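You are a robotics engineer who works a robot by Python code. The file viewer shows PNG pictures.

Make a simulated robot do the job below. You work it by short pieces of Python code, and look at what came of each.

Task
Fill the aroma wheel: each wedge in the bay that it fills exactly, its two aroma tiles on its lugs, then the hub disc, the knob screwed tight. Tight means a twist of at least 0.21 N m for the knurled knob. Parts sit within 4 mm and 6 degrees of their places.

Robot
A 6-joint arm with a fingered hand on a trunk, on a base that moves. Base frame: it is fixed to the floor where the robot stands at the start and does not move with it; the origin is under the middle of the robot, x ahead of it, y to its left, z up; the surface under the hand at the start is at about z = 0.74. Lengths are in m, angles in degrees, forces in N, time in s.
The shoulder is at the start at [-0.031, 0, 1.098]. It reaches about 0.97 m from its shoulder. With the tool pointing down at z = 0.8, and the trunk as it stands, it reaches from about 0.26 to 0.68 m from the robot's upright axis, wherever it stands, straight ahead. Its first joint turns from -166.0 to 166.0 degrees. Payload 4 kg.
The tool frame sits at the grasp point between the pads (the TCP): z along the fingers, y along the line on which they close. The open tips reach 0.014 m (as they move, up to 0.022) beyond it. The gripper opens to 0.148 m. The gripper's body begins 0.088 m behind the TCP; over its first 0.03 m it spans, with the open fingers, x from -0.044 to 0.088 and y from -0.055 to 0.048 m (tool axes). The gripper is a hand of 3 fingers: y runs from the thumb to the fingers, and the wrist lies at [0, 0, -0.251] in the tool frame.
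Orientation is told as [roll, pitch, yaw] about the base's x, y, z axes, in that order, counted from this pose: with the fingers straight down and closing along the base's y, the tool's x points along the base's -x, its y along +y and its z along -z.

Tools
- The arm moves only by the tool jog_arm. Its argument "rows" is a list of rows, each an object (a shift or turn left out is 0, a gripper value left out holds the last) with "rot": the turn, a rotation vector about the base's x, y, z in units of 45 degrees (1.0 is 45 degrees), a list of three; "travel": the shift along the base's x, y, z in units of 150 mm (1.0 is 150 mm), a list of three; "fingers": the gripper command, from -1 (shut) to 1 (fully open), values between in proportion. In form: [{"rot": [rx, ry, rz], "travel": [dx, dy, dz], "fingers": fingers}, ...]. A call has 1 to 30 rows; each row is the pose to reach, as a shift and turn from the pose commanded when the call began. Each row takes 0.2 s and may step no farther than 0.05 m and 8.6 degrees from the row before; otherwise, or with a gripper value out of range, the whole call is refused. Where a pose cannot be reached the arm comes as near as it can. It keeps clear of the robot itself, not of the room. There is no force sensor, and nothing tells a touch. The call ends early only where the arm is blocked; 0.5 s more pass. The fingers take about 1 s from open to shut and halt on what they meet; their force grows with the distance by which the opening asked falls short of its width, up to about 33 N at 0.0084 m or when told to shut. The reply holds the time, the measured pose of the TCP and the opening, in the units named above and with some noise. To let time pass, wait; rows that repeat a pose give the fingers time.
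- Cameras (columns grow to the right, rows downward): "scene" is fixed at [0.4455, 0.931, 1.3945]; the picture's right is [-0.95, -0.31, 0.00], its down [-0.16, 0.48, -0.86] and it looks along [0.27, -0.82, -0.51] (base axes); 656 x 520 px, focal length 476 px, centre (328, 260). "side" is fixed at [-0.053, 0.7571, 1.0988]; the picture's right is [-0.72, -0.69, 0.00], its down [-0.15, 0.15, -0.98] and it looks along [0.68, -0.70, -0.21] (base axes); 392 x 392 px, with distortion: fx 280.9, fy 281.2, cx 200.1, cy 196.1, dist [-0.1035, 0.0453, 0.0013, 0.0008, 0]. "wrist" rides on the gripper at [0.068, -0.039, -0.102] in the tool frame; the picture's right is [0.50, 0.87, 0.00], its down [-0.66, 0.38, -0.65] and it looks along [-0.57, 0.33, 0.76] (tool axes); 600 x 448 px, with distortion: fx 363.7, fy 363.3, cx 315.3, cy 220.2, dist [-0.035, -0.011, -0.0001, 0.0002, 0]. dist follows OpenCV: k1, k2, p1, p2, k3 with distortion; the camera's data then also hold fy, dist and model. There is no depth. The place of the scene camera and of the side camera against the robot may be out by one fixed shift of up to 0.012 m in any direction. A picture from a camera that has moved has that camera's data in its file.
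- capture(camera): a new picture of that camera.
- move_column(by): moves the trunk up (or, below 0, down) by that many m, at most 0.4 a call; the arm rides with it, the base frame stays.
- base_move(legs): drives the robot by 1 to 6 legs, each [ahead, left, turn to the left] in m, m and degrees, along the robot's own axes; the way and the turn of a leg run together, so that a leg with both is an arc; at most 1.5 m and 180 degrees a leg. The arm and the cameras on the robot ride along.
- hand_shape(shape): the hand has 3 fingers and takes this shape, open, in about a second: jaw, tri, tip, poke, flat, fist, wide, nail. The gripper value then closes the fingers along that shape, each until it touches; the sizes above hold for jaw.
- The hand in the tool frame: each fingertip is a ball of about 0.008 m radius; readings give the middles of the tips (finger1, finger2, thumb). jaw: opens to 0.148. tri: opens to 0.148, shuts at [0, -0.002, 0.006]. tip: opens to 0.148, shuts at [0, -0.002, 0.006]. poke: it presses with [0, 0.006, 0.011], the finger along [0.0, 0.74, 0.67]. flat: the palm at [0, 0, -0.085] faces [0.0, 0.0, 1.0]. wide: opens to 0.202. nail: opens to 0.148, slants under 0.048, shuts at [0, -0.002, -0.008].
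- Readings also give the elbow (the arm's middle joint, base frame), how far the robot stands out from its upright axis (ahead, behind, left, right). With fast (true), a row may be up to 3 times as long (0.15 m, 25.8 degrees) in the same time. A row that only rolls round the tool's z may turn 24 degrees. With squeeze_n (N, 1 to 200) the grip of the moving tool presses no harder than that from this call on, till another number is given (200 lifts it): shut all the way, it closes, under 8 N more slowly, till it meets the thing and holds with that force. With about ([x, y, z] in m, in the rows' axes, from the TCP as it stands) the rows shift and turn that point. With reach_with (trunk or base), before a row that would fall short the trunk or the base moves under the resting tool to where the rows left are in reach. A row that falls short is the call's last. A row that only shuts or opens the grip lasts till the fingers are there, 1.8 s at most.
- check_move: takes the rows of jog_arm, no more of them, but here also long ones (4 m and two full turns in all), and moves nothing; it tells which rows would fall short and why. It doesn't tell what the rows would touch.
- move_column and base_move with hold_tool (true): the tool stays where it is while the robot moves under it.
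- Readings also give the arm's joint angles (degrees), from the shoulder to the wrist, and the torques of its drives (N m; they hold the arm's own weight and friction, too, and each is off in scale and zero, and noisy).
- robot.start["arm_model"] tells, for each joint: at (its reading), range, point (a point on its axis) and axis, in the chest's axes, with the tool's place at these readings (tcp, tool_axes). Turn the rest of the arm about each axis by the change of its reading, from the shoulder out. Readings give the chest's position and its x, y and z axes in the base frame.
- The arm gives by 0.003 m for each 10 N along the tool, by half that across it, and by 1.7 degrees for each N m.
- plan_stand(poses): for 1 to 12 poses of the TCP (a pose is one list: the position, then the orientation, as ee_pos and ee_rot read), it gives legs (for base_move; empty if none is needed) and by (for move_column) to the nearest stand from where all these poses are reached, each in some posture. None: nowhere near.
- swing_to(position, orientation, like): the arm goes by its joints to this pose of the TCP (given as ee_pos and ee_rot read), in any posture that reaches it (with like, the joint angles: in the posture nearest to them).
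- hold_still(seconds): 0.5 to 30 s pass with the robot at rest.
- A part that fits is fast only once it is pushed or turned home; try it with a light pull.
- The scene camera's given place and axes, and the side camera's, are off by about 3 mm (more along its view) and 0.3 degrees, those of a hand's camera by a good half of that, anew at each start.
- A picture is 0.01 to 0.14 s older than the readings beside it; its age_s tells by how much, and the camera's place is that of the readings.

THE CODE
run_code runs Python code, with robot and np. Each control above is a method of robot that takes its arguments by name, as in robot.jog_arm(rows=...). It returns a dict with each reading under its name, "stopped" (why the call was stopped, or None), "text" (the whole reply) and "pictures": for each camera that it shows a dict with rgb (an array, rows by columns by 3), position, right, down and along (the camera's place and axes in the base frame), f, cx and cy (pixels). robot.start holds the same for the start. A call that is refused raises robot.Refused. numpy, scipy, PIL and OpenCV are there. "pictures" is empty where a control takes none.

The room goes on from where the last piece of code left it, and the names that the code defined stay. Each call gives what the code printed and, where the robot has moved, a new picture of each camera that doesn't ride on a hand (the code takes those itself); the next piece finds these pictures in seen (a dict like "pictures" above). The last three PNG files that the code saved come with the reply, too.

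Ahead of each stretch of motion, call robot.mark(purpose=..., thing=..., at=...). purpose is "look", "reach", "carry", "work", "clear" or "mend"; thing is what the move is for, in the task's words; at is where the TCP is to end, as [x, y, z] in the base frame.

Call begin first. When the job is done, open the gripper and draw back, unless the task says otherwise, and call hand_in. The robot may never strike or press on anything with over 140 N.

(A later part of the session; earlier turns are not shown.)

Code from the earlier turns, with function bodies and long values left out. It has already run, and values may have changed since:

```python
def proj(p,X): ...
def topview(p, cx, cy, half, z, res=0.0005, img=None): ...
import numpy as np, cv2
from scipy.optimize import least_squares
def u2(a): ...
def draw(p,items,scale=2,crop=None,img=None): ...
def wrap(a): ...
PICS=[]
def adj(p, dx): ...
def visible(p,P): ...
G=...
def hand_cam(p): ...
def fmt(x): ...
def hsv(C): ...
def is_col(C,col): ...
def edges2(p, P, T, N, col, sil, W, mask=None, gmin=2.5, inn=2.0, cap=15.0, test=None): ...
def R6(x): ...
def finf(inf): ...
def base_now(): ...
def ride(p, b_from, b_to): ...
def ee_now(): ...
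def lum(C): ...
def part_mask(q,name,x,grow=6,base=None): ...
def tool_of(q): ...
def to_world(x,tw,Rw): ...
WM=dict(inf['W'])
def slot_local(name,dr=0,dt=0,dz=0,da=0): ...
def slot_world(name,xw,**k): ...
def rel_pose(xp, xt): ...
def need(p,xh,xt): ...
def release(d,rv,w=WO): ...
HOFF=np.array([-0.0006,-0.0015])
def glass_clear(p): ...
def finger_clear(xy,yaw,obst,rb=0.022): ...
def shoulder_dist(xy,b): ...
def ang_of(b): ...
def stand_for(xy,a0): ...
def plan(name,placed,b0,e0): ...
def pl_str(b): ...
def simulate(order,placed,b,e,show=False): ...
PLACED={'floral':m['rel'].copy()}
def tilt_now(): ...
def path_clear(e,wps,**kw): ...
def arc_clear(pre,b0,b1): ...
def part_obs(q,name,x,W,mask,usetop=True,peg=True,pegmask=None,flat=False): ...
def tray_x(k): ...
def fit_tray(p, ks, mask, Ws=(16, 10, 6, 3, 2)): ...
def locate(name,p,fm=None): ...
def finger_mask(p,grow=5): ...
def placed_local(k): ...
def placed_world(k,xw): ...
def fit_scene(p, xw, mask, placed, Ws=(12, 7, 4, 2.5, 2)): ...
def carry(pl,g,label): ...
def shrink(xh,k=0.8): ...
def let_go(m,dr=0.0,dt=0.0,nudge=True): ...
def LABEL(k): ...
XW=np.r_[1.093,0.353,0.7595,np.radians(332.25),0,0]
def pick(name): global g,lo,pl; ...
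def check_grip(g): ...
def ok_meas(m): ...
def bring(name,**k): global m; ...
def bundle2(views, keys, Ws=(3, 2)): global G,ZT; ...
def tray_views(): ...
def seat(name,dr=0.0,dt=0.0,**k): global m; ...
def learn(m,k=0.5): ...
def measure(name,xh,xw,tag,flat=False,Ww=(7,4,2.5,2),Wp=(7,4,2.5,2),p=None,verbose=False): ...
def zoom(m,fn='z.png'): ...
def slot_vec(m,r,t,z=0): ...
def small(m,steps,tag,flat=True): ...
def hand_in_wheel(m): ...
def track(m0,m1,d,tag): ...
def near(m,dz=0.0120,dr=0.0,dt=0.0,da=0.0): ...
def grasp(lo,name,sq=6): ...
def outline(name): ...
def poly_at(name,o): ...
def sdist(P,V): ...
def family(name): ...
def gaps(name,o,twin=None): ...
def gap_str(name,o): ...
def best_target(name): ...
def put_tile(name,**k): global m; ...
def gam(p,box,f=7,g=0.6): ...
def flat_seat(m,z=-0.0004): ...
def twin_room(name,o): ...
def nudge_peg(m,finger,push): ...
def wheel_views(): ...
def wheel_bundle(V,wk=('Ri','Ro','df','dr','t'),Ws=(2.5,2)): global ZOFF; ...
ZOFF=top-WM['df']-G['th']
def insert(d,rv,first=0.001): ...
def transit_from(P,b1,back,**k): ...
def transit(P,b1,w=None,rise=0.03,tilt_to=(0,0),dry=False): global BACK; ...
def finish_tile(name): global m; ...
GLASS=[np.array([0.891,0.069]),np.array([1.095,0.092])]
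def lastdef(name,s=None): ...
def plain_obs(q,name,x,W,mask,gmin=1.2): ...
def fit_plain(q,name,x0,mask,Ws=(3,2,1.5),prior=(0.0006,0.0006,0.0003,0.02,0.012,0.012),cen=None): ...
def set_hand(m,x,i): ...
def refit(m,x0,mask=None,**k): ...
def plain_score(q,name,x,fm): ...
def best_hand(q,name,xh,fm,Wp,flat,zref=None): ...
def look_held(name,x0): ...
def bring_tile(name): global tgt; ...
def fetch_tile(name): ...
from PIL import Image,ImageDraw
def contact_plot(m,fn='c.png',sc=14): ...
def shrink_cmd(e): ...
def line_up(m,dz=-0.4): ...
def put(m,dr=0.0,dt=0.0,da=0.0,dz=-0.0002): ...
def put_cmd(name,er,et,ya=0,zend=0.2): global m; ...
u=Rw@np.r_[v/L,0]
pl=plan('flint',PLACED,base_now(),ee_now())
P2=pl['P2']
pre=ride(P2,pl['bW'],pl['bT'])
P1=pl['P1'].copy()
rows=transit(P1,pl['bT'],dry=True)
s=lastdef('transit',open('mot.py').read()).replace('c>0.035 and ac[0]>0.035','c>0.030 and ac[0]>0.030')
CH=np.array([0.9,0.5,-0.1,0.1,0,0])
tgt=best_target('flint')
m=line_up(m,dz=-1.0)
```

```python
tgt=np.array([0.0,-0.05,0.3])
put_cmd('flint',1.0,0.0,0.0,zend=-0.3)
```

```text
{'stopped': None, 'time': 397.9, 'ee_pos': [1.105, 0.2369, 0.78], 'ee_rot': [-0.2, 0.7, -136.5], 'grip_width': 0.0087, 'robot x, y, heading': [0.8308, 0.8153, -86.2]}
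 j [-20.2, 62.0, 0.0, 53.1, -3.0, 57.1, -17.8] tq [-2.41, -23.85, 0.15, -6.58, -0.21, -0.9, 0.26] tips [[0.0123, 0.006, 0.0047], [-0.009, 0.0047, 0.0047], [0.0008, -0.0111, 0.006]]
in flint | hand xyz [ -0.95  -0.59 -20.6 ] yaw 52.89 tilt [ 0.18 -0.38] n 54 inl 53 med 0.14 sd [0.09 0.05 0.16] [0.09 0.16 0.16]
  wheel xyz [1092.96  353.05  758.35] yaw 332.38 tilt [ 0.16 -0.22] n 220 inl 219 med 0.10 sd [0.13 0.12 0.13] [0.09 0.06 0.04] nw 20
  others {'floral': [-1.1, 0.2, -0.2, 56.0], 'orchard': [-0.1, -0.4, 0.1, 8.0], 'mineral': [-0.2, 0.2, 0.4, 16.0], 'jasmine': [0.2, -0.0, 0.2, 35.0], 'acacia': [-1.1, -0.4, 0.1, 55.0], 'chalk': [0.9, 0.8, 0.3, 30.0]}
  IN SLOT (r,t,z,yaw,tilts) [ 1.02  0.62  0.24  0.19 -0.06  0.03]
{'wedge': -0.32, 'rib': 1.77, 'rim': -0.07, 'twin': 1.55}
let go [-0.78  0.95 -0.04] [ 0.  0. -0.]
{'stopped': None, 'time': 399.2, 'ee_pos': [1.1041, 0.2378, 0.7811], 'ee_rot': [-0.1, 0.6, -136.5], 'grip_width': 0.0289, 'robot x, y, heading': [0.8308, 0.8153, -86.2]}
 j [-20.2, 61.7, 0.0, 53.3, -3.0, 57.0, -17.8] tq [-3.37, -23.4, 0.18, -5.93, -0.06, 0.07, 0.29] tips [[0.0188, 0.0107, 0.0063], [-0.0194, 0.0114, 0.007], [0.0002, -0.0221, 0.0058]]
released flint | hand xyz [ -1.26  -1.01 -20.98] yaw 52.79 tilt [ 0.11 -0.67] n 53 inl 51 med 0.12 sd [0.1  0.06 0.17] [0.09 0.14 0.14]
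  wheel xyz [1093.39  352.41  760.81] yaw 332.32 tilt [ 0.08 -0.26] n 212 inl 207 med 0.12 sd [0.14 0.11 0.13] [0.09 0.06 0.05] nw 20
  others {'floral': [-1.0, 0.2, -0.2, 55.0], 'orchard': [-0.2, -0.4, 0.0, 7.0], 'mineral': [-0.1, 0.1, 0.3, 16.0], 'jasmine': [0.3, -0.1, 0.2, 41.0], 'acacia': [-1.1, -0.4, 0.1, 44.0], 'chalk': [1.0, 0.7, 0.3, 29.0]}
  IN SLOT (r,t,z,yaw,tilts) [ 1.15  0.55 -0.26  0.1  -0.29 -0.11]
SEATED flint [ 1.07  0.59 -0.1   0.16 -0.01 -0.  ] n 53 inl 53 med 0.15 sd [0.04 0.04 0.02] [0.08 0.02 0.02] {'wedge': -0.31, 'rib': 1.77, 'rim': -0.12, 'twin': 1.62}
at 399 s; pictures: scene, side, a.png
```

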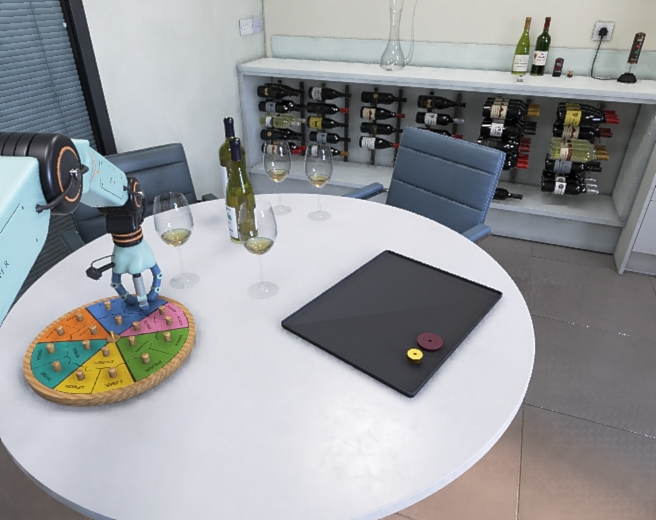

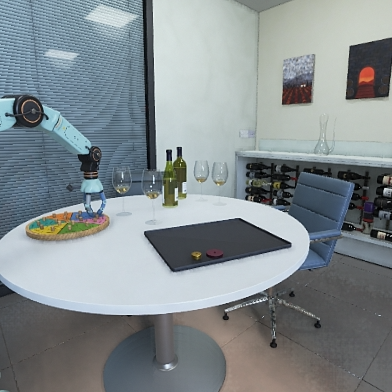

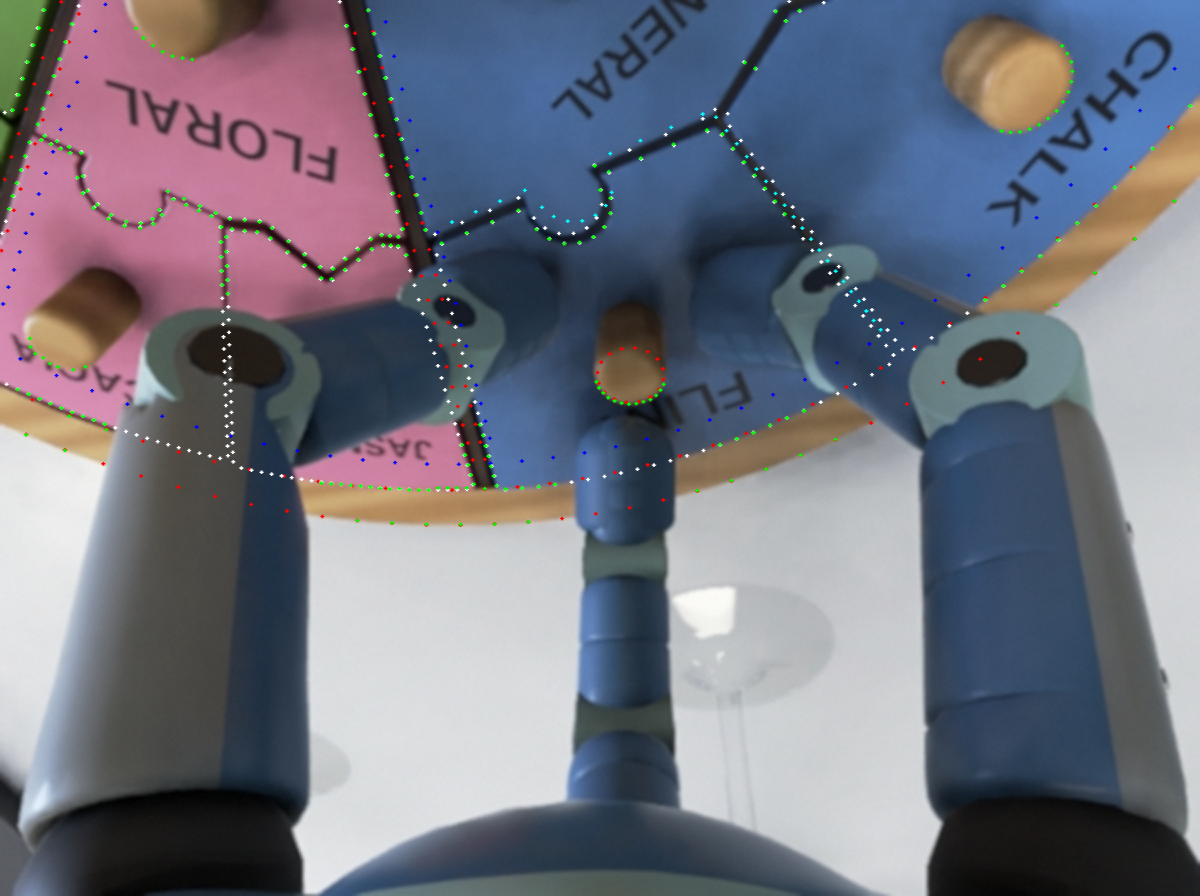

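```python
DISC=np.array([0.474,0.146,0.748]);KNOB=np.array([0.497,0.203,0.755])
def crop_at(p,P,half=50,sc=4,g_=0.75):
    uv=proj(p,P[None])[0];x0,y0=int(uv[0])-half,int(uv[1])-half
    im=Image.fromarray((255*(p['rgb']/255.)**g_).astype(np.uint8)).crop((x0,y0,x0+2*half,y0+2*half)).resize((2*half*sc,2*half*sc),Image.BICUBIC);return im
def sheet(P,fn,half,sc,cols=4,mx=12,sel=None,minz=0.3):
    ims=[]
    for k,p in enumerate(PICS):
        if sel is not None and k not in sel: continue
        if not visible(p,P[None])[0]: continue
        uv=proj(p,P[None])[0];d=np.linalg.norm(P-p['position'])
        if not(5<uv[0]<595 and 5<uv[1]<400) or d>minz: continue
        try: fm=finger_mask(p,0)
        except Exception: fm=np.zeros((448,600),np.uint8)
        if sel is None and fm[int(uv[1]),int(uv[0])]: continue
        im=crop_at(p,P,half,sc);ImageDraw.Draw(im).text((3,3),'%d %s d=%.0f'%(k,p['tag'],d*1000),fill='cyan');ims.append((d,im))
    ims=[im for d,im in sorted(ims,key=lambda a:a[0])][:mx];W=2*half*sc;S=Image.new('RGB',(W*cols,W*((len(ims)+cols-1)//cols)))
    for i,im in enumerate(ims): S.paste(im,((i%cols)*W,(i//cols)*W))
    S.save(fn)
sheet(KNOB,'a.png',45,4);sheet(DISC,'b.png',90,2);sheet(np.r_[XW[:2],0.768],'c.png',45,4)
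```

```text
at 399 s; pictures: a.png, b.png, c.png
```

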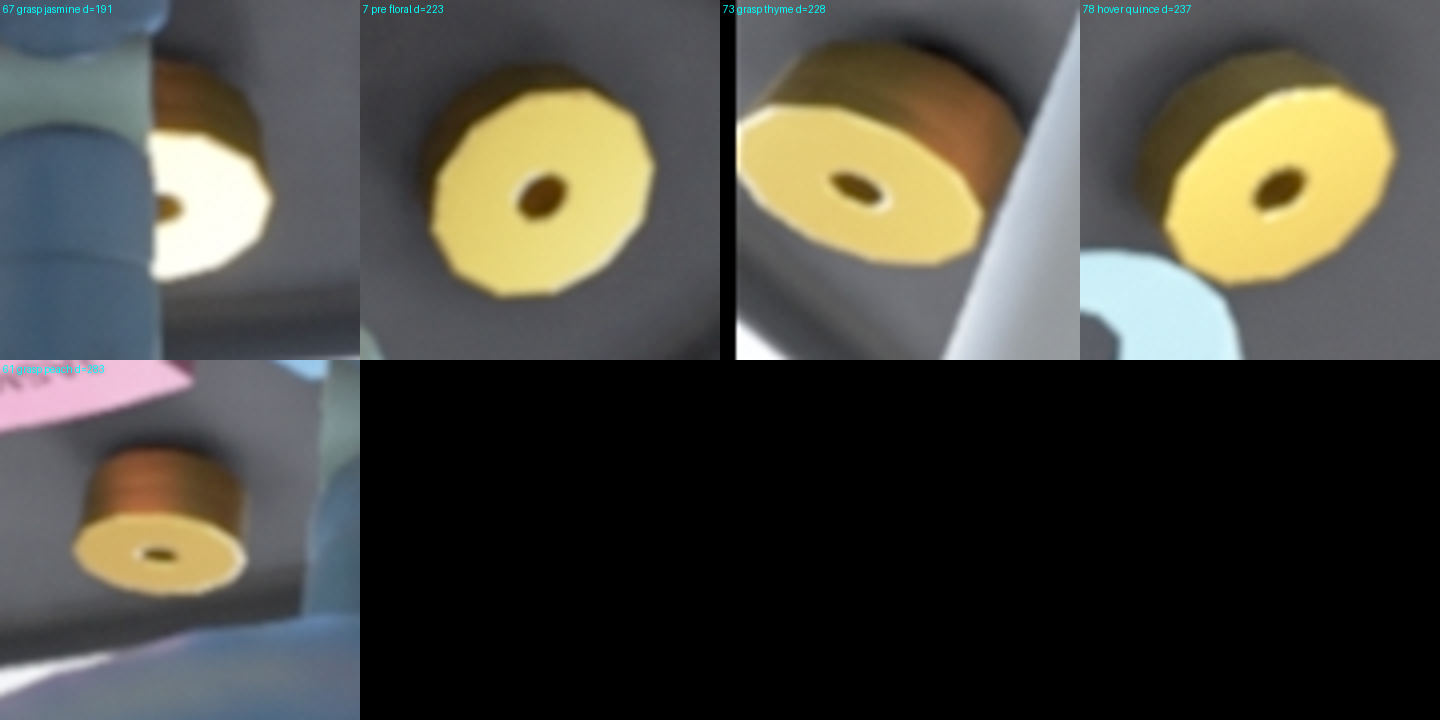

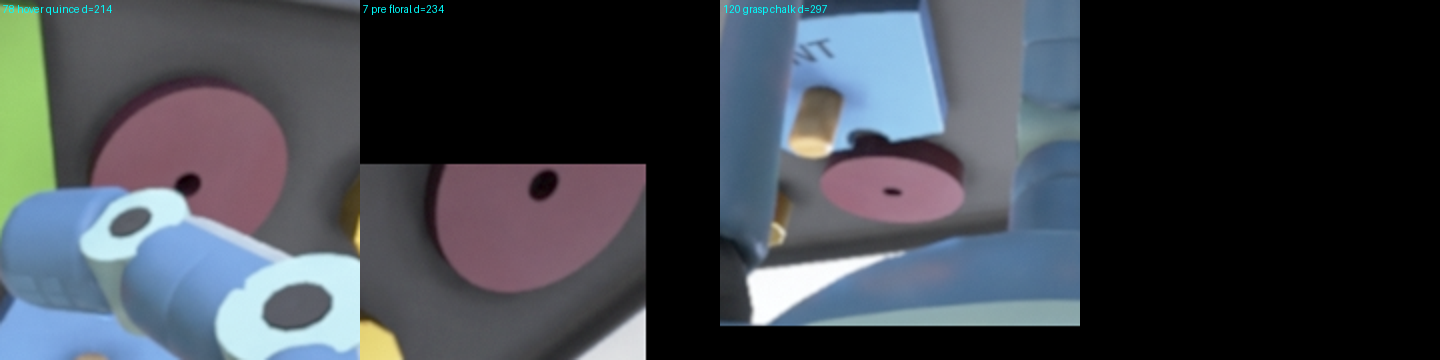

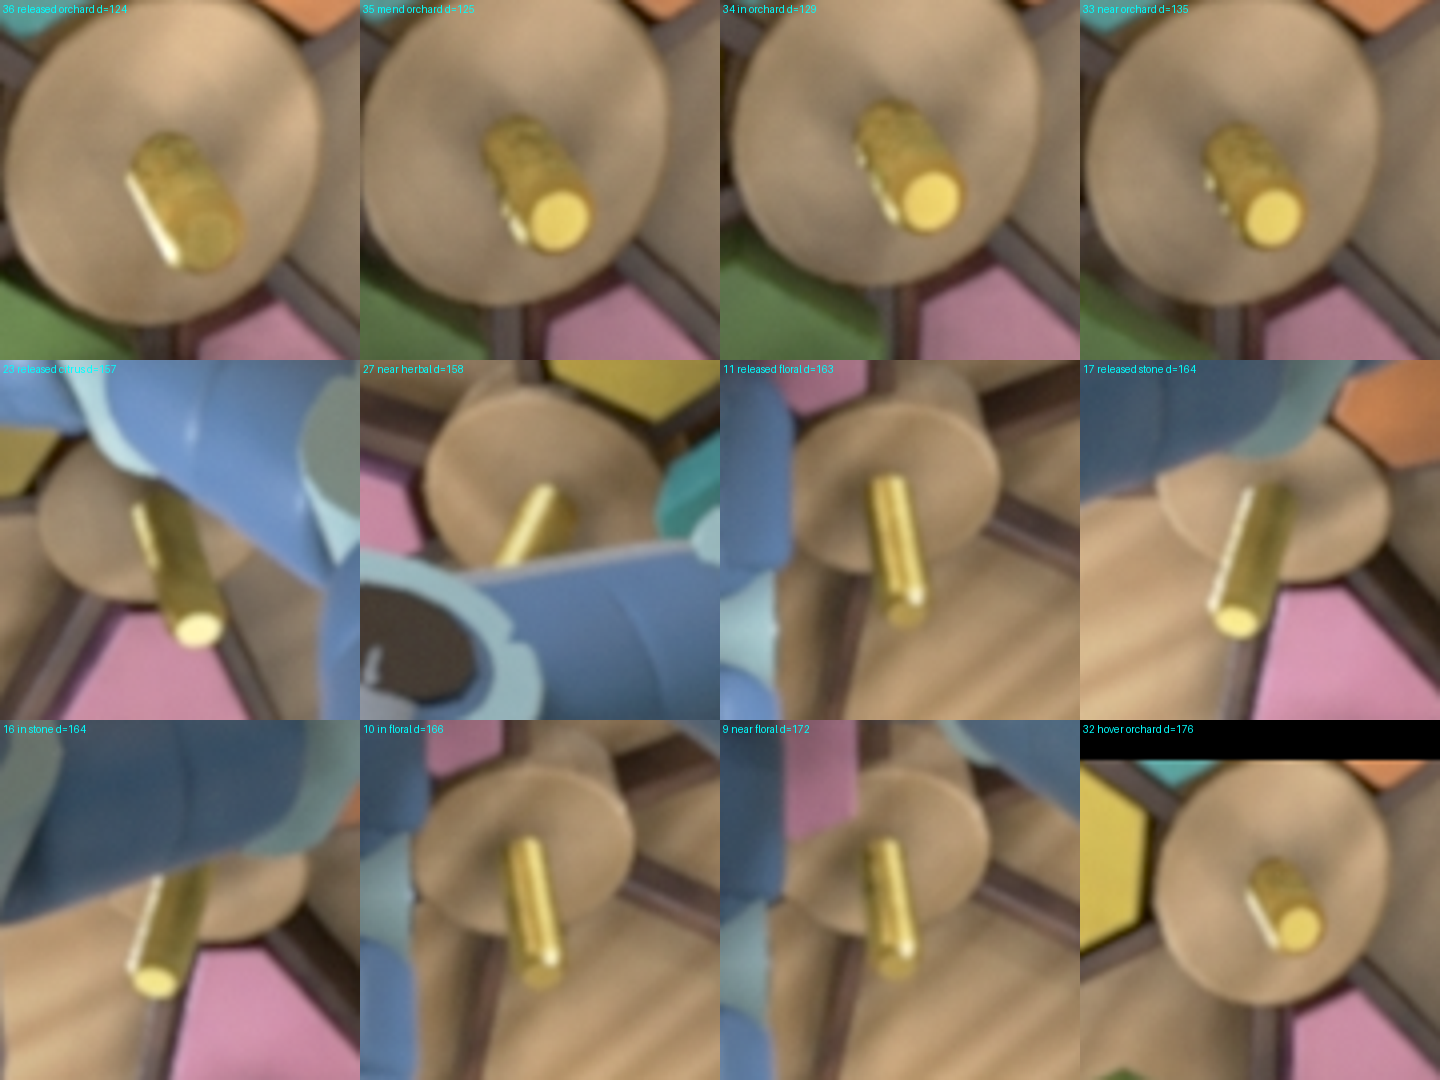

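```python
ORDER=['floral','stone','citrus','herbal','orchard','mineral','pear','fennel','peach','jasmine','thyme','quince','lemon','lime','acacia','apricot','chalk','flint']
print([(k,p['tag']) for k,p in enumerate(PICS) if k>115])
def tray_cam(k):
    p=PICS[k];kind,name=p['tag'].split()[:2];i=ORDER.index(name)+(kind=='grasp');fm=finger_mask(p);ks=ORDER[i:]
    if name=='flint': ks=['flint']
    dx,med,n=fit_tray(p,ks,fm);print(k,p['tag'],np.round(dx*1000,1),'%.2f'%med,n);q=adj(p,dx);q['fm']=fm;return q
kf=[k for k,p in enumerate(PICS) if p['tag']=='hover flint'][0]
QS={k:tray_cam(k) for k in (7,61,67,73,78,79,119,120,kf)}
ims=[]
for k,q in QS.items():
    v=topview(q,0.44,0.53,0.11,0.23,0.7514,4000) if False else None
print(lastdef('topview'),lastdef('is_col'),lastdef('ring'),lastdef('draw'),lastdef('unproj'),lastdef('hsv'))
```

```text
[(116, 'released apricot 2'), (117, 'released apricot 2'), (118, 'released apricot 3'), (119, 'hover chalk'), (120, 'grasp chalk'), (121, 'hover chalk'), (122, 'near chalk'), (123, 'in chalk'), (124, 'released chalk'), (125, 'released chalk 2'), (126, 'nudged chalk'), (127, 'hover flint'), (128, 'grasp flint'), (129, 'hover flint'), (130, 'near flint'), (131, 'lined flint'), (132, 'in flint'), (133, 'released flint')]
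7 pre floral [-0.3 -0.1  0.3  1.9  0.8 -1.6] 0.07 39
61 grasp peach [-2.  -2.6 -0.2  3.5  2.2 -0.1] 0.07 194
67 grasp jasmine [-0.9 -2.8 -1.1  2.9  2.4  0.1] 0.09 100
73 grasp thyme [ 2.2 -1.7 -0.6 -2.1  1.9  0.7] 0.06 172
78 hover quince [-0.4  0.2  0.5  0.5  0.1 -0.1] 0.10 292
79 grasp quince [ 0.1  1.1 -1.2 -2.4 -0.6  0.9] 0.09 208
119 hover chalk [-0.2 -1.4 -0.7  1.8  7.5 -0. ] 0.06 92
120 grasp chalk [  9.9   4.5   7.2 -29.8  -0.2  46. ] 0.18 39
127 hover flint [ 0.5 -0.1 -0.5 -0.7 -2.4 -2.7] 0.07 47
NOT FOUND topview
 def is_col(C,col):
    h,s,v=hsv(C);dh=abs(wrap(h-HUE[col]))
    lim=dict(pink=(28,0.2),orange=(10,0.58),yellow=(10,0.55),teal=(18,0.35),green=(22,0.35),blue=(14,0.3),wood=(14,0.3),plum=(28,0.2))[col]
    return (dh<lim[0])&(s>lim[1])&(v>0.06)
 NOT FOUND ring
 NOT FOUND draw
 NOT FOUND unproj
 def hsv(C):
    a=cv2.cvtColor((np.clip(C,0,255)/255.).astype(np.float32).reshape(-1,1,3),cv2.COLOR_RGB2HSV).reshape(C.shape);return a[...,0],a[...,1],a[...,2]
at 399 s; pictures: none, as the robot has not moved
```

```python
code='''
def circ_pts(R,z,n=72,sides=0,ph=0.0):
    t=np.linspace(0,2*np.pi,n,endpoint=False)+np.pi/n
    if not sides: U=np.c_[np.cos(t),np.sin(t),0*t];return U*R+[0,0,z],U
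    k=np.round(t/(2*np.pi/sides))*(2*np.pi/sides);U=np.c_[np.cos(t+ph),np.sin(t+ph),0*t]
    return U*(R/np.cos(t-k))[:,None]+[0,0,z],np.c_[np.cos(k+ph),np.sin(k+ph),0*t]
def ring_obs(q,x,L,Nl,test,W,mask,side=0,gmin=2.0,inn=2.0):
    R=R6(x);P=L@R.T+x[:3];N=Nl@R.T;E,m_,ok,con,g_=edges2(q,P,np.cross(R[:,2],N),N,None,None,W,mask,test=test,gmin=gmin,cap=20,inn=inn)
    v=q['position']-P;v-=np.outer(v@R[:,2],R[:,2]);f=(v*N).sum(1)/np.linalg.norm(v,axis=1)
    if side: ok&=side*f>0.25
    I=np.where(ok)[0];return I,E[ok],m_[ok],con[ok]
'''
exec(code);open('geo.py','a').write(code)
brass=lambda C:(abs(hsv(C)[0]-45)<25)&(hsv(C)[1]>0.12)&(hsv(C)[2]>0.45)|(hsv(C)[2]>0.9)
T_KT=lambda a,b:brass(a)&(lum(b)<0.75*lum(a))
T_KB=lambda a,b:(hsv(a)[1]>0.4)&(hsv(b)[1]<0.35)&(hsv(a)[2]<0.7)
T_H=lambda a,b:lum(a)<0.65*lum(b)
T_DT=lambda a,b:is_col(a,'plum')&(hsv(a)[2]>0.22)&((lum(b)<0.8*lum(a))|~is_col(b,'plum'))
T_DB=lambda a,b:is_col(a,'plum')&~is_col(b,'plum')
def joint(ks,y0,rings,Ws=(10,6,3,2),fix=()):
    y=np.array(y0,float);n=len(y);off=np.zeros((len(ks),3))
    for Wd in Ws:
        ob=[]
        for j,k in enumerate(ks):
            q=QS[k]
            for ri,(fn,test,side,w,inn) in enumerate(rings):
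                if inn<2 and Wd>6: continue
                L,Nl=fn(y);I,E,m_,con=ring_obs(q,np.r_[y[:2]+off[j,:2],off[j,2],0,0,0],L,Nl,test,min(Wd,3) if inn<2 else Wd,q['fm'],side,inn=inn)
                if len(I): ob.append((j,ri,I,E,m_,con,w))
        def f(v):
            out=[]
            for j,ri,I,E,m_,con,w in ob:
                o=v[n+3*j:n+3*j+3];P=rings[ri][0](v[:n])[0][I]+np.r_[v[:2]+o[:2],o[2]];out.append((((proj(QS[ks[j]],P)-E)*m_).sum(1)+G['eb']*con)*w)
            return np.r_[np.concatenate(out),v[n:]/0.0004*0.3,(v[:n]-y0)/np.where(np.isin(np.arange(n),fix),1e-6,1)]
        s=least_squares(f,np.r_[y,off.ravel()],loss='soft_l1' if Wd>3 else 'cauchy',f_scale=0.4,x_scale='jac');y=s.x[:n];off=s.x[n:].reshape(-1,3)
    sd=np.sqrt(np.diag(np.linalg.inv(s.jac.T@s.jac)))[:n]*0.3
    print(np.round(y*1000,2),'sd',np.round(sd*1000,2),'med %.2f'%np.median(abs(s.fun)),[(ks[o[0]],o[1],len(o[2])) for o in ob]);print(np.round(off*1000,1).tolist());return y,off,ob
def show_fit(ks,y,off,ob,rings,half,sc,fn):
    ims=[]
    for j,k in enumerate(ks):
        q=QS[k];c=np.r_[y[:2]+off[j,:2],off[j,2]];uv=proj(q,(c+[0,0,0.748])[None])[0].astype(int)
        it=[(proj(q,r[0](y)[0]+c),(255,0,0)) for r in rings]+[(o[3],(0,255,0)) for o in ob if o[0]==j]
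        x0=int(np.clip(uv[0]-half,0,600-2*half));y0=int(np.clip(uv[1]-half,0,448-2*half));ims.append(draw(q,it,sc,(x0,y0,x0+2*half,y0+2*half)))
    W=2*half*sc;S=Image.new('RGB',(W*3,W*((len(ims)+2)//3)))
    for i,im in enumerate(ims): S.paste(im,((i%3)*W,(i//3)*W))
    S.save(fn)
# knob: x,y,ztop,apothem,phase,zbottom,hole
RK=[(lambda y:circ_pts(y[3],y[2],48,12,y[4]),T_KT,0,1,2.0),(lambda y:circ_pts(y[3],y[5],48,12,y[4]),T_KB,1,0.6,2.0),(lambda y:circ_pts(y[6],y[2],16),T_H,0,0.5,1.5)]
ks=[7,61,67,73,78,79];yk,off,ob=joint(ks,[0.497,0.203,0.757,0.0148,0.1,0.7415,0.003],RK);show_fit(ks,yk,off,ob,RK,45,5,'a.png')
RD=[(lambda y:circ_pts(y[3],y[2]),T_DT,0,1,2.0),(lambda y:circ_pts(y[3],y[4]),T_DB,1,0.6,2.0),(lambda y:circ_pts(y[5],y[2],16),T_H,0,0.5,1.5)]
ks=[7,78,79,119,127,67];yd,off,ob=joint(ks,[0.474,0.146,0.749,0.026,0.7415,0.003],RD);show_fit(ks,yd,off,ob,RD,75,3,'b.png')
```

```text
[497.1  204.73 757.57  14.48 -60.85 745.82   3.29] sd [0.41 0.24 0.43 0.05 8.58 0.44 0.06] med 0.17 [(7, 0, 48), (7, 1, 19), (7, 2, 16), (61, 0, 48), (61, 1, 19), (61, 2, 16), (67, 0, 18), (67, 1, 7), (73, 0, 31), (73, 1, 12), (73, 2, 16), (78, 0, 44), (78, 1, 20), (78, 2, 16), (79, 0, 15), (79, 1, 11)]
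[[-0.7, 0.0, -0.4], [0.1, -1.1, 0.5], [-0.0, -0.1, 0.2], [0.2, -0.1, 0.3], [0.4, 0.6, -1.5], [-0.3, 0.1, -0.3]]
[473.99 147.05 750.72  25.92 741.38   3.65] sd [0.19 0.18 0.29 0.04 0.31 0.06] med 0.07 [(7, 0, 36), (7, 1, 4), (7, 2, 14), (78, 0, 43), (78, 1, 25), (78, 2, 10), (79, 0, 32), (79, 1, 15), (119, 0, 72), (119, 1, 16), (119, 2, 16), (127, 0, 19), (67, 1, 4)]
[[-0.1, -0.1, 0.3], [-0.0, 0.0, -0.1], [-0.0, 0.0, -0.2], [0.0, 0.1, 0.1], [0.1, 0.0, -0.0], [0.0, -0.1, -0.0]]
at 399 s; pictures: a.png, b.png
```

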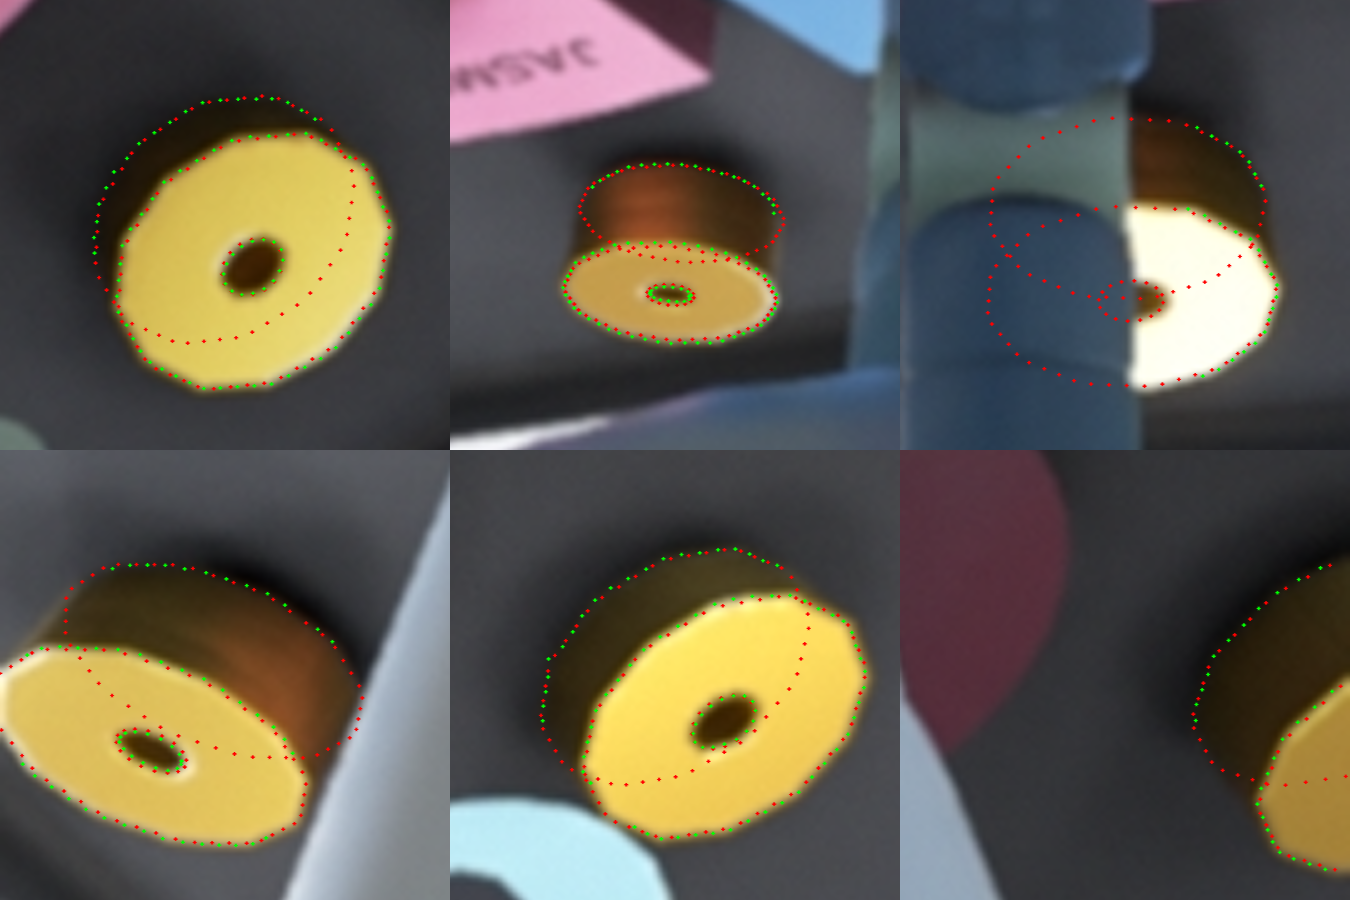

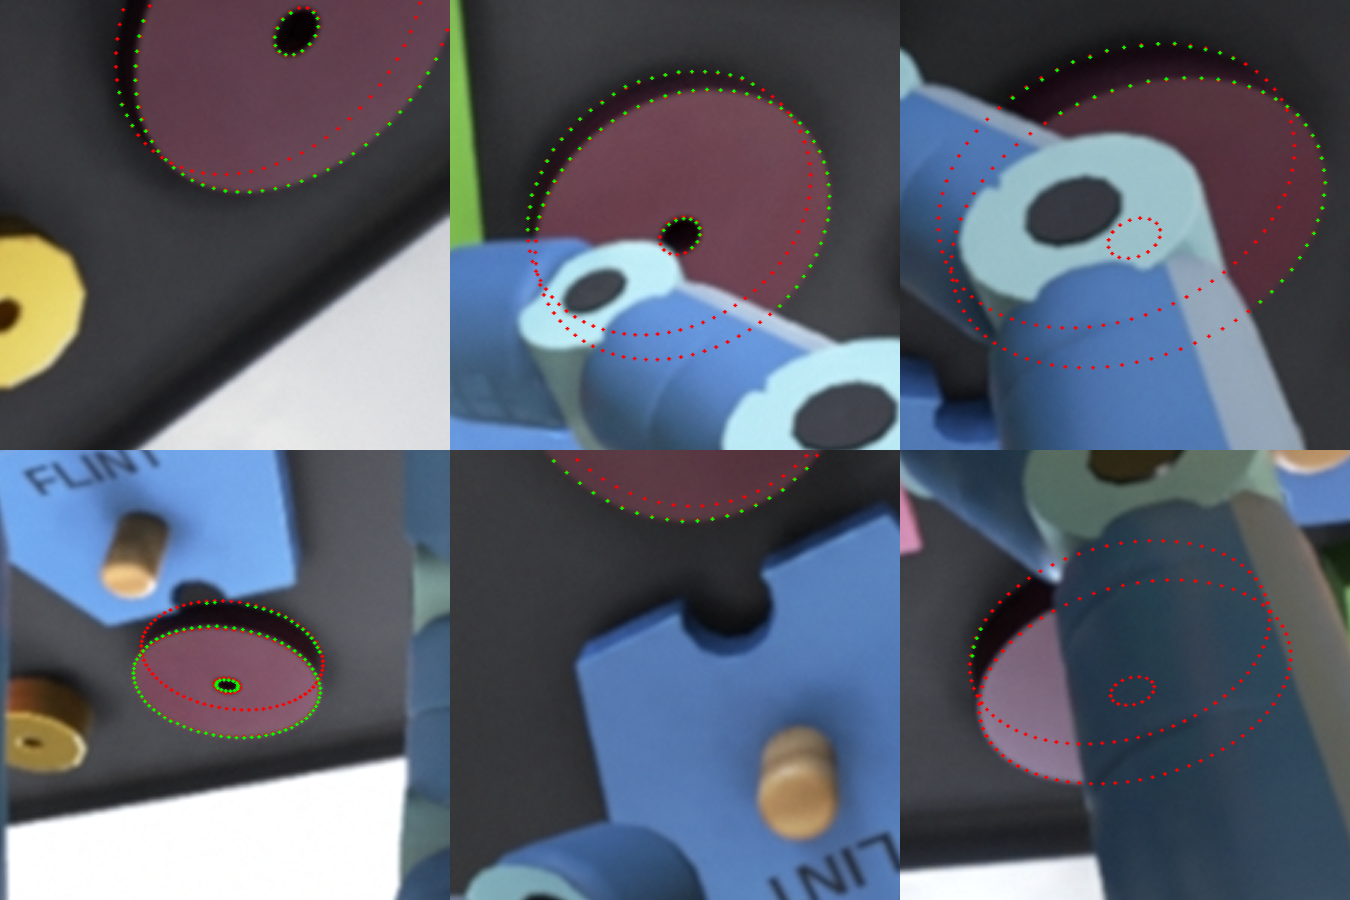

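```python
def wheel_cam(k):
    p=PICS[k];kind,name=p['tag'].split()[:2];i=ORDER.index(name);fm=finger_mask(p)
    mk=fm.copy();x0=slot_world(name,XW,dz=0.012 if kind=='near' else 0);mk=part_mask(p,name,x0,10,fm)
    xw,iw=fit_scene(p,XW,mk,ORDER[:i]);print(k,p['tag'],fmt(xw),finf(iw)[:30]);return xw,fm
WS={k:wheel_cam(k) for k in (10,17,23,33,34,35,36,75,76,77)}
print([(k,PICS[k]['tag']) for k in range(96,116)])
```

```text
10 in floral xyz [1093.48  351.17  759.76] yaw 332.25 tilt [-0.06  0.19] n 152 inl 152 med 0.07 sd [0.0
17 released stone xyz [1093.04  353.39  760.41] yaw 332.26 tilt [ 0.23 -0.12] n 198 inl 196 med 0.09 sd [0.0
23 released citrus xyz [1091.82  352.7   760.39] yaw 332.30 tilt [ 0.11 -0.1 ] n 203 inl 201 med 0.07 sd [0.0
33 near orchard xyz [1093.04  354.47  760.18] yaw 332.15 tilt [ 0.09 -0.25] n 188 inl 188 med 0.06 sd [0.0
34 in orchard xyz [1094.89  354.16  760.4 ] yaw 332.27 tilt [ 0.02 -0.21] n 170 inl 168 med 0.07 sd [0.0
35 mend orchard xyz [1093.16  353.99  759.25] yaw 332.29 tilt [ 0.16 -0.3 ] n 164 inl 161 med 0.06 sd [0.0
36 released orchard xyz [1092.24  352.76  759.84] yaw 332.25 tilt [ 0.04 -0.24] n 142 inl 140 med 0.06 sd [0.0
75 near thyme xyz [1093.31  353.35  760.44] yaw 332.27 tilt [-0.01  0.02] n 316 inl 306 med 0.09 sd [0.0
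76 in thyme xyz [1091.67  350.73  758.6 ] yaw 332.24 tilt [0.1  0.21] n 287 inl 280 med 0.09 sd [0.0
77 released thyme xyz [1092.21  351.59  759.99] yaw 332.22 tilt [0.21 0.11] n 263 inl 254 med 0.09 sd [0.1
[(96, 'hover lime'), (97, 'grasp lime'), (98, 'hover lime'), (99, 'near lime'), (100, 'push lemon'), (101, 'near lime 2'), (102, 'in lime'), (103, 'released lime'), (104, 'hover acacia'), (105, 'grasp acacia'), (106, 'hover acacia'), (107, 'near acacia'), (108, 'in acacia'), (109, 'released acacia'), (110, 'hover apricot'), (111, 'grasp apricot'), (112, 'hover apricot'), (113, 'near apricot'), (114, 'in apricot'), (115, 'released apricot')]
at 399 s; pictures: none, as the robot has not moved
```

```python
T_ST=lambda a,b:(hsv(a)[2]>0.7)&(abs(hsv(a)[0]-48)<14)&(lum(b)<0.85*lum(a))
T_HB=lambda a,b:is_col(a,'wood')&(lum(b)<0.7*lum(a))
T_SS=lambda a,b:(abs(hsv(a)[0]-46)<10)&(hsv(a)[1]>0.62)&((hsv(b)[1]<0.55)|(abs(hsv(b)[0]-46)>14))
def stud_sides(q,xw,c,r,z0,z1,n=8):
    R=R6(xw);cam=(q['position']-xw[:3])@R;v=cam[:2]-c;d=np.linalg.norm(v);a=np.arctan2(v[1],v[0]);b=np.arccos(r/d)
    z=np.linspace(z0,z1,n);Nl=np.vstack([np.tile(np.r_[u2(a+s*b),0],(n,1)) for s in (1,-1)]);L=Nl*r+np.c_[np.tile(c,(2*n,1)),np.r_[z,z]];return L,Nl
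def side_obs(q,xw,L,Nl,test,W,mask):
    R=R6(xw);P=L@R.T+xw[:3];E,m_,ok,con,g_=edges2(q,P,np.tile(R[:,2],(len(P),1)),Nl@R.T,None,None,W,mask,test=test,gmin=3,cap=20);I=np.where(ok)[0];return I,E[ok],m_[ok],con[ok]
y=np.array([0,0,0.0200,0.0021,0.003,0.0005,0.013])  # x,y,ztip,rtip,rstud,zhub,rhub
for Wd in (8,5,3,2):
    ob=[]
    for k,(xw,fm) in WS.items():
        p=PICS[k]
        fns=[lambda y:(circ_pts(y[3],y[2],16)[0]+np.r_[y[:2],0],circ_pts(y[3],y[2],16)[1]),lambda y:circ_pts(y[6],y[5],36),lambda y,p=p,xw=xw:stud_sides(p,xw,y[:2],y[4],0.003,0.016)]
        if k not in (10,36): ob.append((k,fns[0],*ring_obs(p,xw,*fns[0](y),T_ST,Wd,fm,inn=1.5)))
        ob.append((k,fns[1],*ring_obs(p,xw,*fns[1](y),T_HB,min(Wd,4),fm,side=-1)));ob.append((k,fns[2],*side_obs(p,xw,*fns[2](y),T_SS,min(Wd,4),fm)))
    ob=[o for o in ob if len(o[2])]
    f=lambda y:np.concatenate([((proj(PICS[k],fn(y)[0][I]@R6(WS[k][0]).T+WS[k][0][:3])-E)*m_).sum(1)+G['eb']*con for k,fn,I,E,m_,con in ob])
    s=least_squares(f,y,loss='soft_l1' if Wd>3 else 'cauchy',f_scale=0.4,x_scale=1e-3);y=s.x
print(np.round(y*1000,2),np.median(abs(s.fun)),len(s.fun));ys=y.copy()
ims=[]
for k in (17,23,33,34,35,75,76,10,36):
    p=PICS[k];xw=WS[k][0];Wf=lambda L:proj(p,L@R6(xw).T+xw[:3]);uv=Wf(np.array([[0,0,0.008]]))[0].astype(int)
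    it=[(Wf(circ_pts(y[3],y[2],16)[0]+np.r_[y[:2],0]),(255,0,0)),(Wf(circ_pts(y[6],y[5],36)[0]),(255,0,0)),(Wf(circ_pts(y[4],y[5],16)[0]+np.r_[y[:2],0]),(0,0,255)),(Wf(stud_sides(p,xw,y[:2],y[4],0.003,0.016)[0]),(255,0,0))]+[(o[3],(0,255,0)) for o in ob if o[0]==k]
    x0=int(np.clip(uv[0]-45,0,510));y0=int(np.clip(uv[1]-45,0,358));ims.append(draw(p,it,5,(x0,y0,x0+90,y0+90)))
S=Image.new('RGB',(1350,1350))
for i,im in enumerate(ims): S.paste(im,((i%3)*450,(i//3)*450))
S.save('a.png');print(WM,G,ZOFF)
```

```text
[ 0.05  0.06 19.87  1.91  2.75  0.83 12.84] 0.24772404055762315 320
{'Ro': np.float64(0.1626995377337122), 'Ri': np.float64(0.15057751084570808), 'df': np.float64(-0.00915716760105202), 'dr': np.float64(-0.0015670760980024349), 't': np.float64(0.001420577666334868), 'rh': 0.014} {'s': np.float64(0.0022192062775765707), 'R1': np.float64(0.08793200181704391), 'c1': 0.0003, 'R0': 0.0, 'c0': np.float64(0.014643525805301106), 'rl': np.float64(0.006596630239126988), 'el': np.float64(0.0031984688743293675), 'wv': np.float64(0.00982852169681027), 'hv': np.float64(0.008875076034832188), 'c2': np.float64(-2.0350148789363612e-05), 'st': np.float64(0.00209682123728279), 'sm': np.float64(0.0003135228355322162), 'R2': np.float64(0.14885156640025915), 'rn': np.float64(0.007546808383540308), 'en': np.float64(0.0021809374604686584), 'wn': np.float64(0.010324131818360734), 'hn': np.float64(0.009250237143516723), 'pw': np.float64(0.04988665369246498), 'pt': np.float64(0.11322291930098864), 'ch': np.float64(-4.3029707575850746e-05), 'th': 0.0098, 'pr': np.float64(0.006117089431810772), 'ph': np.float64(0.016223258393589523), 'eb': np.float64(0.4567670328659021)} -2.8274579954103846e-05
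at 399 s; pictures: a.png
```

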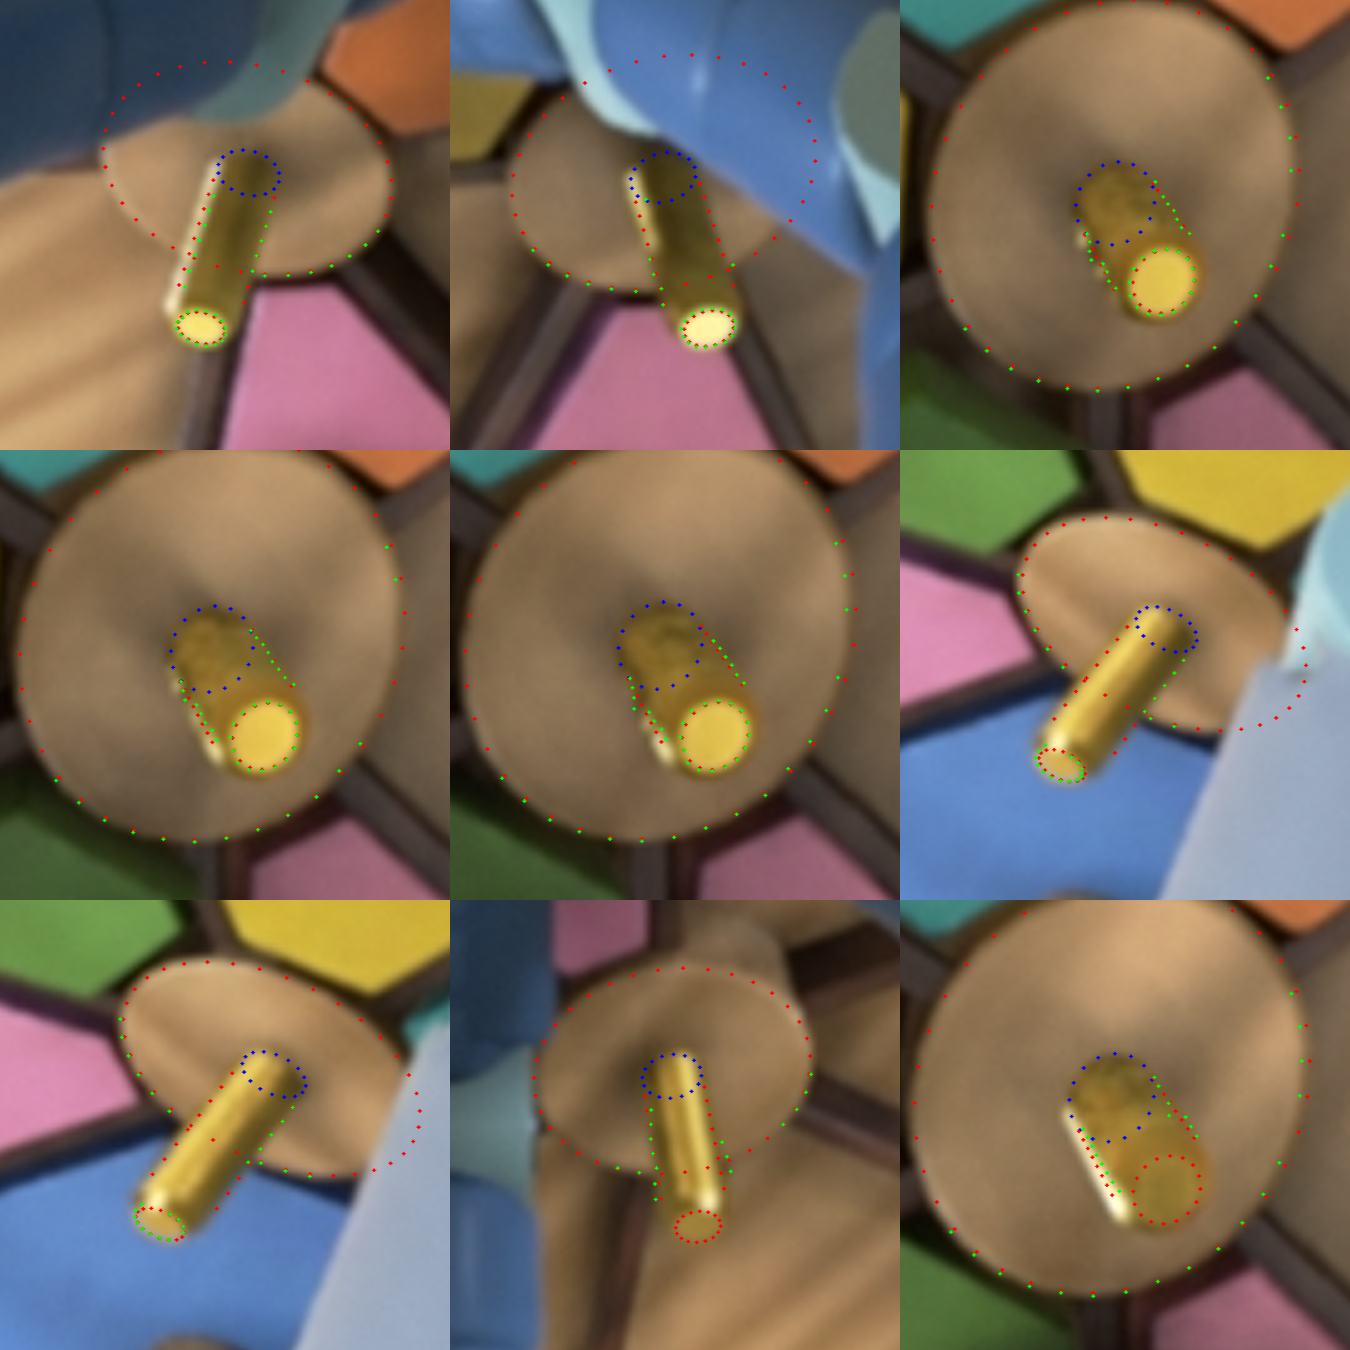

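```python
print([(k,p['tag'],None if not p.get('read') else p['read'].get('grip_width')) for k,p in enumerate(PICS[:9])])
def finger_view(p,az,off,sc=7,r0=-0.005,r1=0.085,z0=-0.03,z1=0.05):
    q=hand_cam(p);u=np.r_[u2(np.radians(az)),0];n=np.r_[u2(np.radians(az+90)),0];n=n*np.sign(n@q['position'])
    rr=np.arange(r0,r1,0.001/sc);zz=np.arange(z1,z0,-0.001/sc);R_,Z_=np.meshgrid(rr,zz)
    P=R_[...,None]*u+Z_[...,None]*np.array([0,0,1.])+n*off+np.r_[HOFF,0];uv=proj(q,P.reshape(-1,3)).reshape(*R_.shape,2).astype(np.float32)
    im=cv2.remap((255*(p['rgb']/255.)**0.7).astype(np.uint8),uv[...,0],uv[...,1],cv2.INTER_CUBIC);im=Image.fromarray(im);d=ImageDraw.Draw(im)
    for r in np.arange(0,r1,0.01): x=(r-r0)*1000*sc;d.line([(x,0),(x,im.size[1])],fill=(255,255,0),width=1);d.text((x+2,2),'%d'%round(r*1000),fill='red')
    for z in np.arange(z0,z1,0.01): y=(z1-z)*1000*sc;d.line([(0,y),(im.size[0],y)],fill=(255,255,0),width=1);d.text((2,y-12),'%d'%round(z*1000),fill='red')
    return im
S=Image.new('RGB',(1260,1120))
for i,(k,off) in enumerate([(128,0),(128,0.0095),(127,0),(127,0.0095)]): S.paste(finger_view(PICS[k],270,off),((i%2)*630,(i//2)*560))
S.save('a.png')
S=Image.new('RGB',(1200,896))
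for i,k in enumerate((0,1,2,3)): S.paste(Image.fromarray(PICS[k]['rgb']),((i%2)*600,(i//2)*448))
S.save('b.png')
Image.fromarray(seen['scene']['rgb']).crop((90,220,190,320)).resize((1000,1000),Image.BICUBIC).save('c.png')
```

```text
[(0, 'start', 0.1481), (1, 'hover floral', 0.033), (2, 'hover floral 2', 0.0366), (3, 'grasp floral', 0.024), (4, 'grasp floral 2', 0.0139), (5, 'grasp floral 3', 0.0075), (6, 'lift floral', 0.0076), (7, 'pre floral', 0.0076), (8, 'hover wheel floral', 0.0074)]
at 399 s; pictures: a.png, b.png, c.png
```

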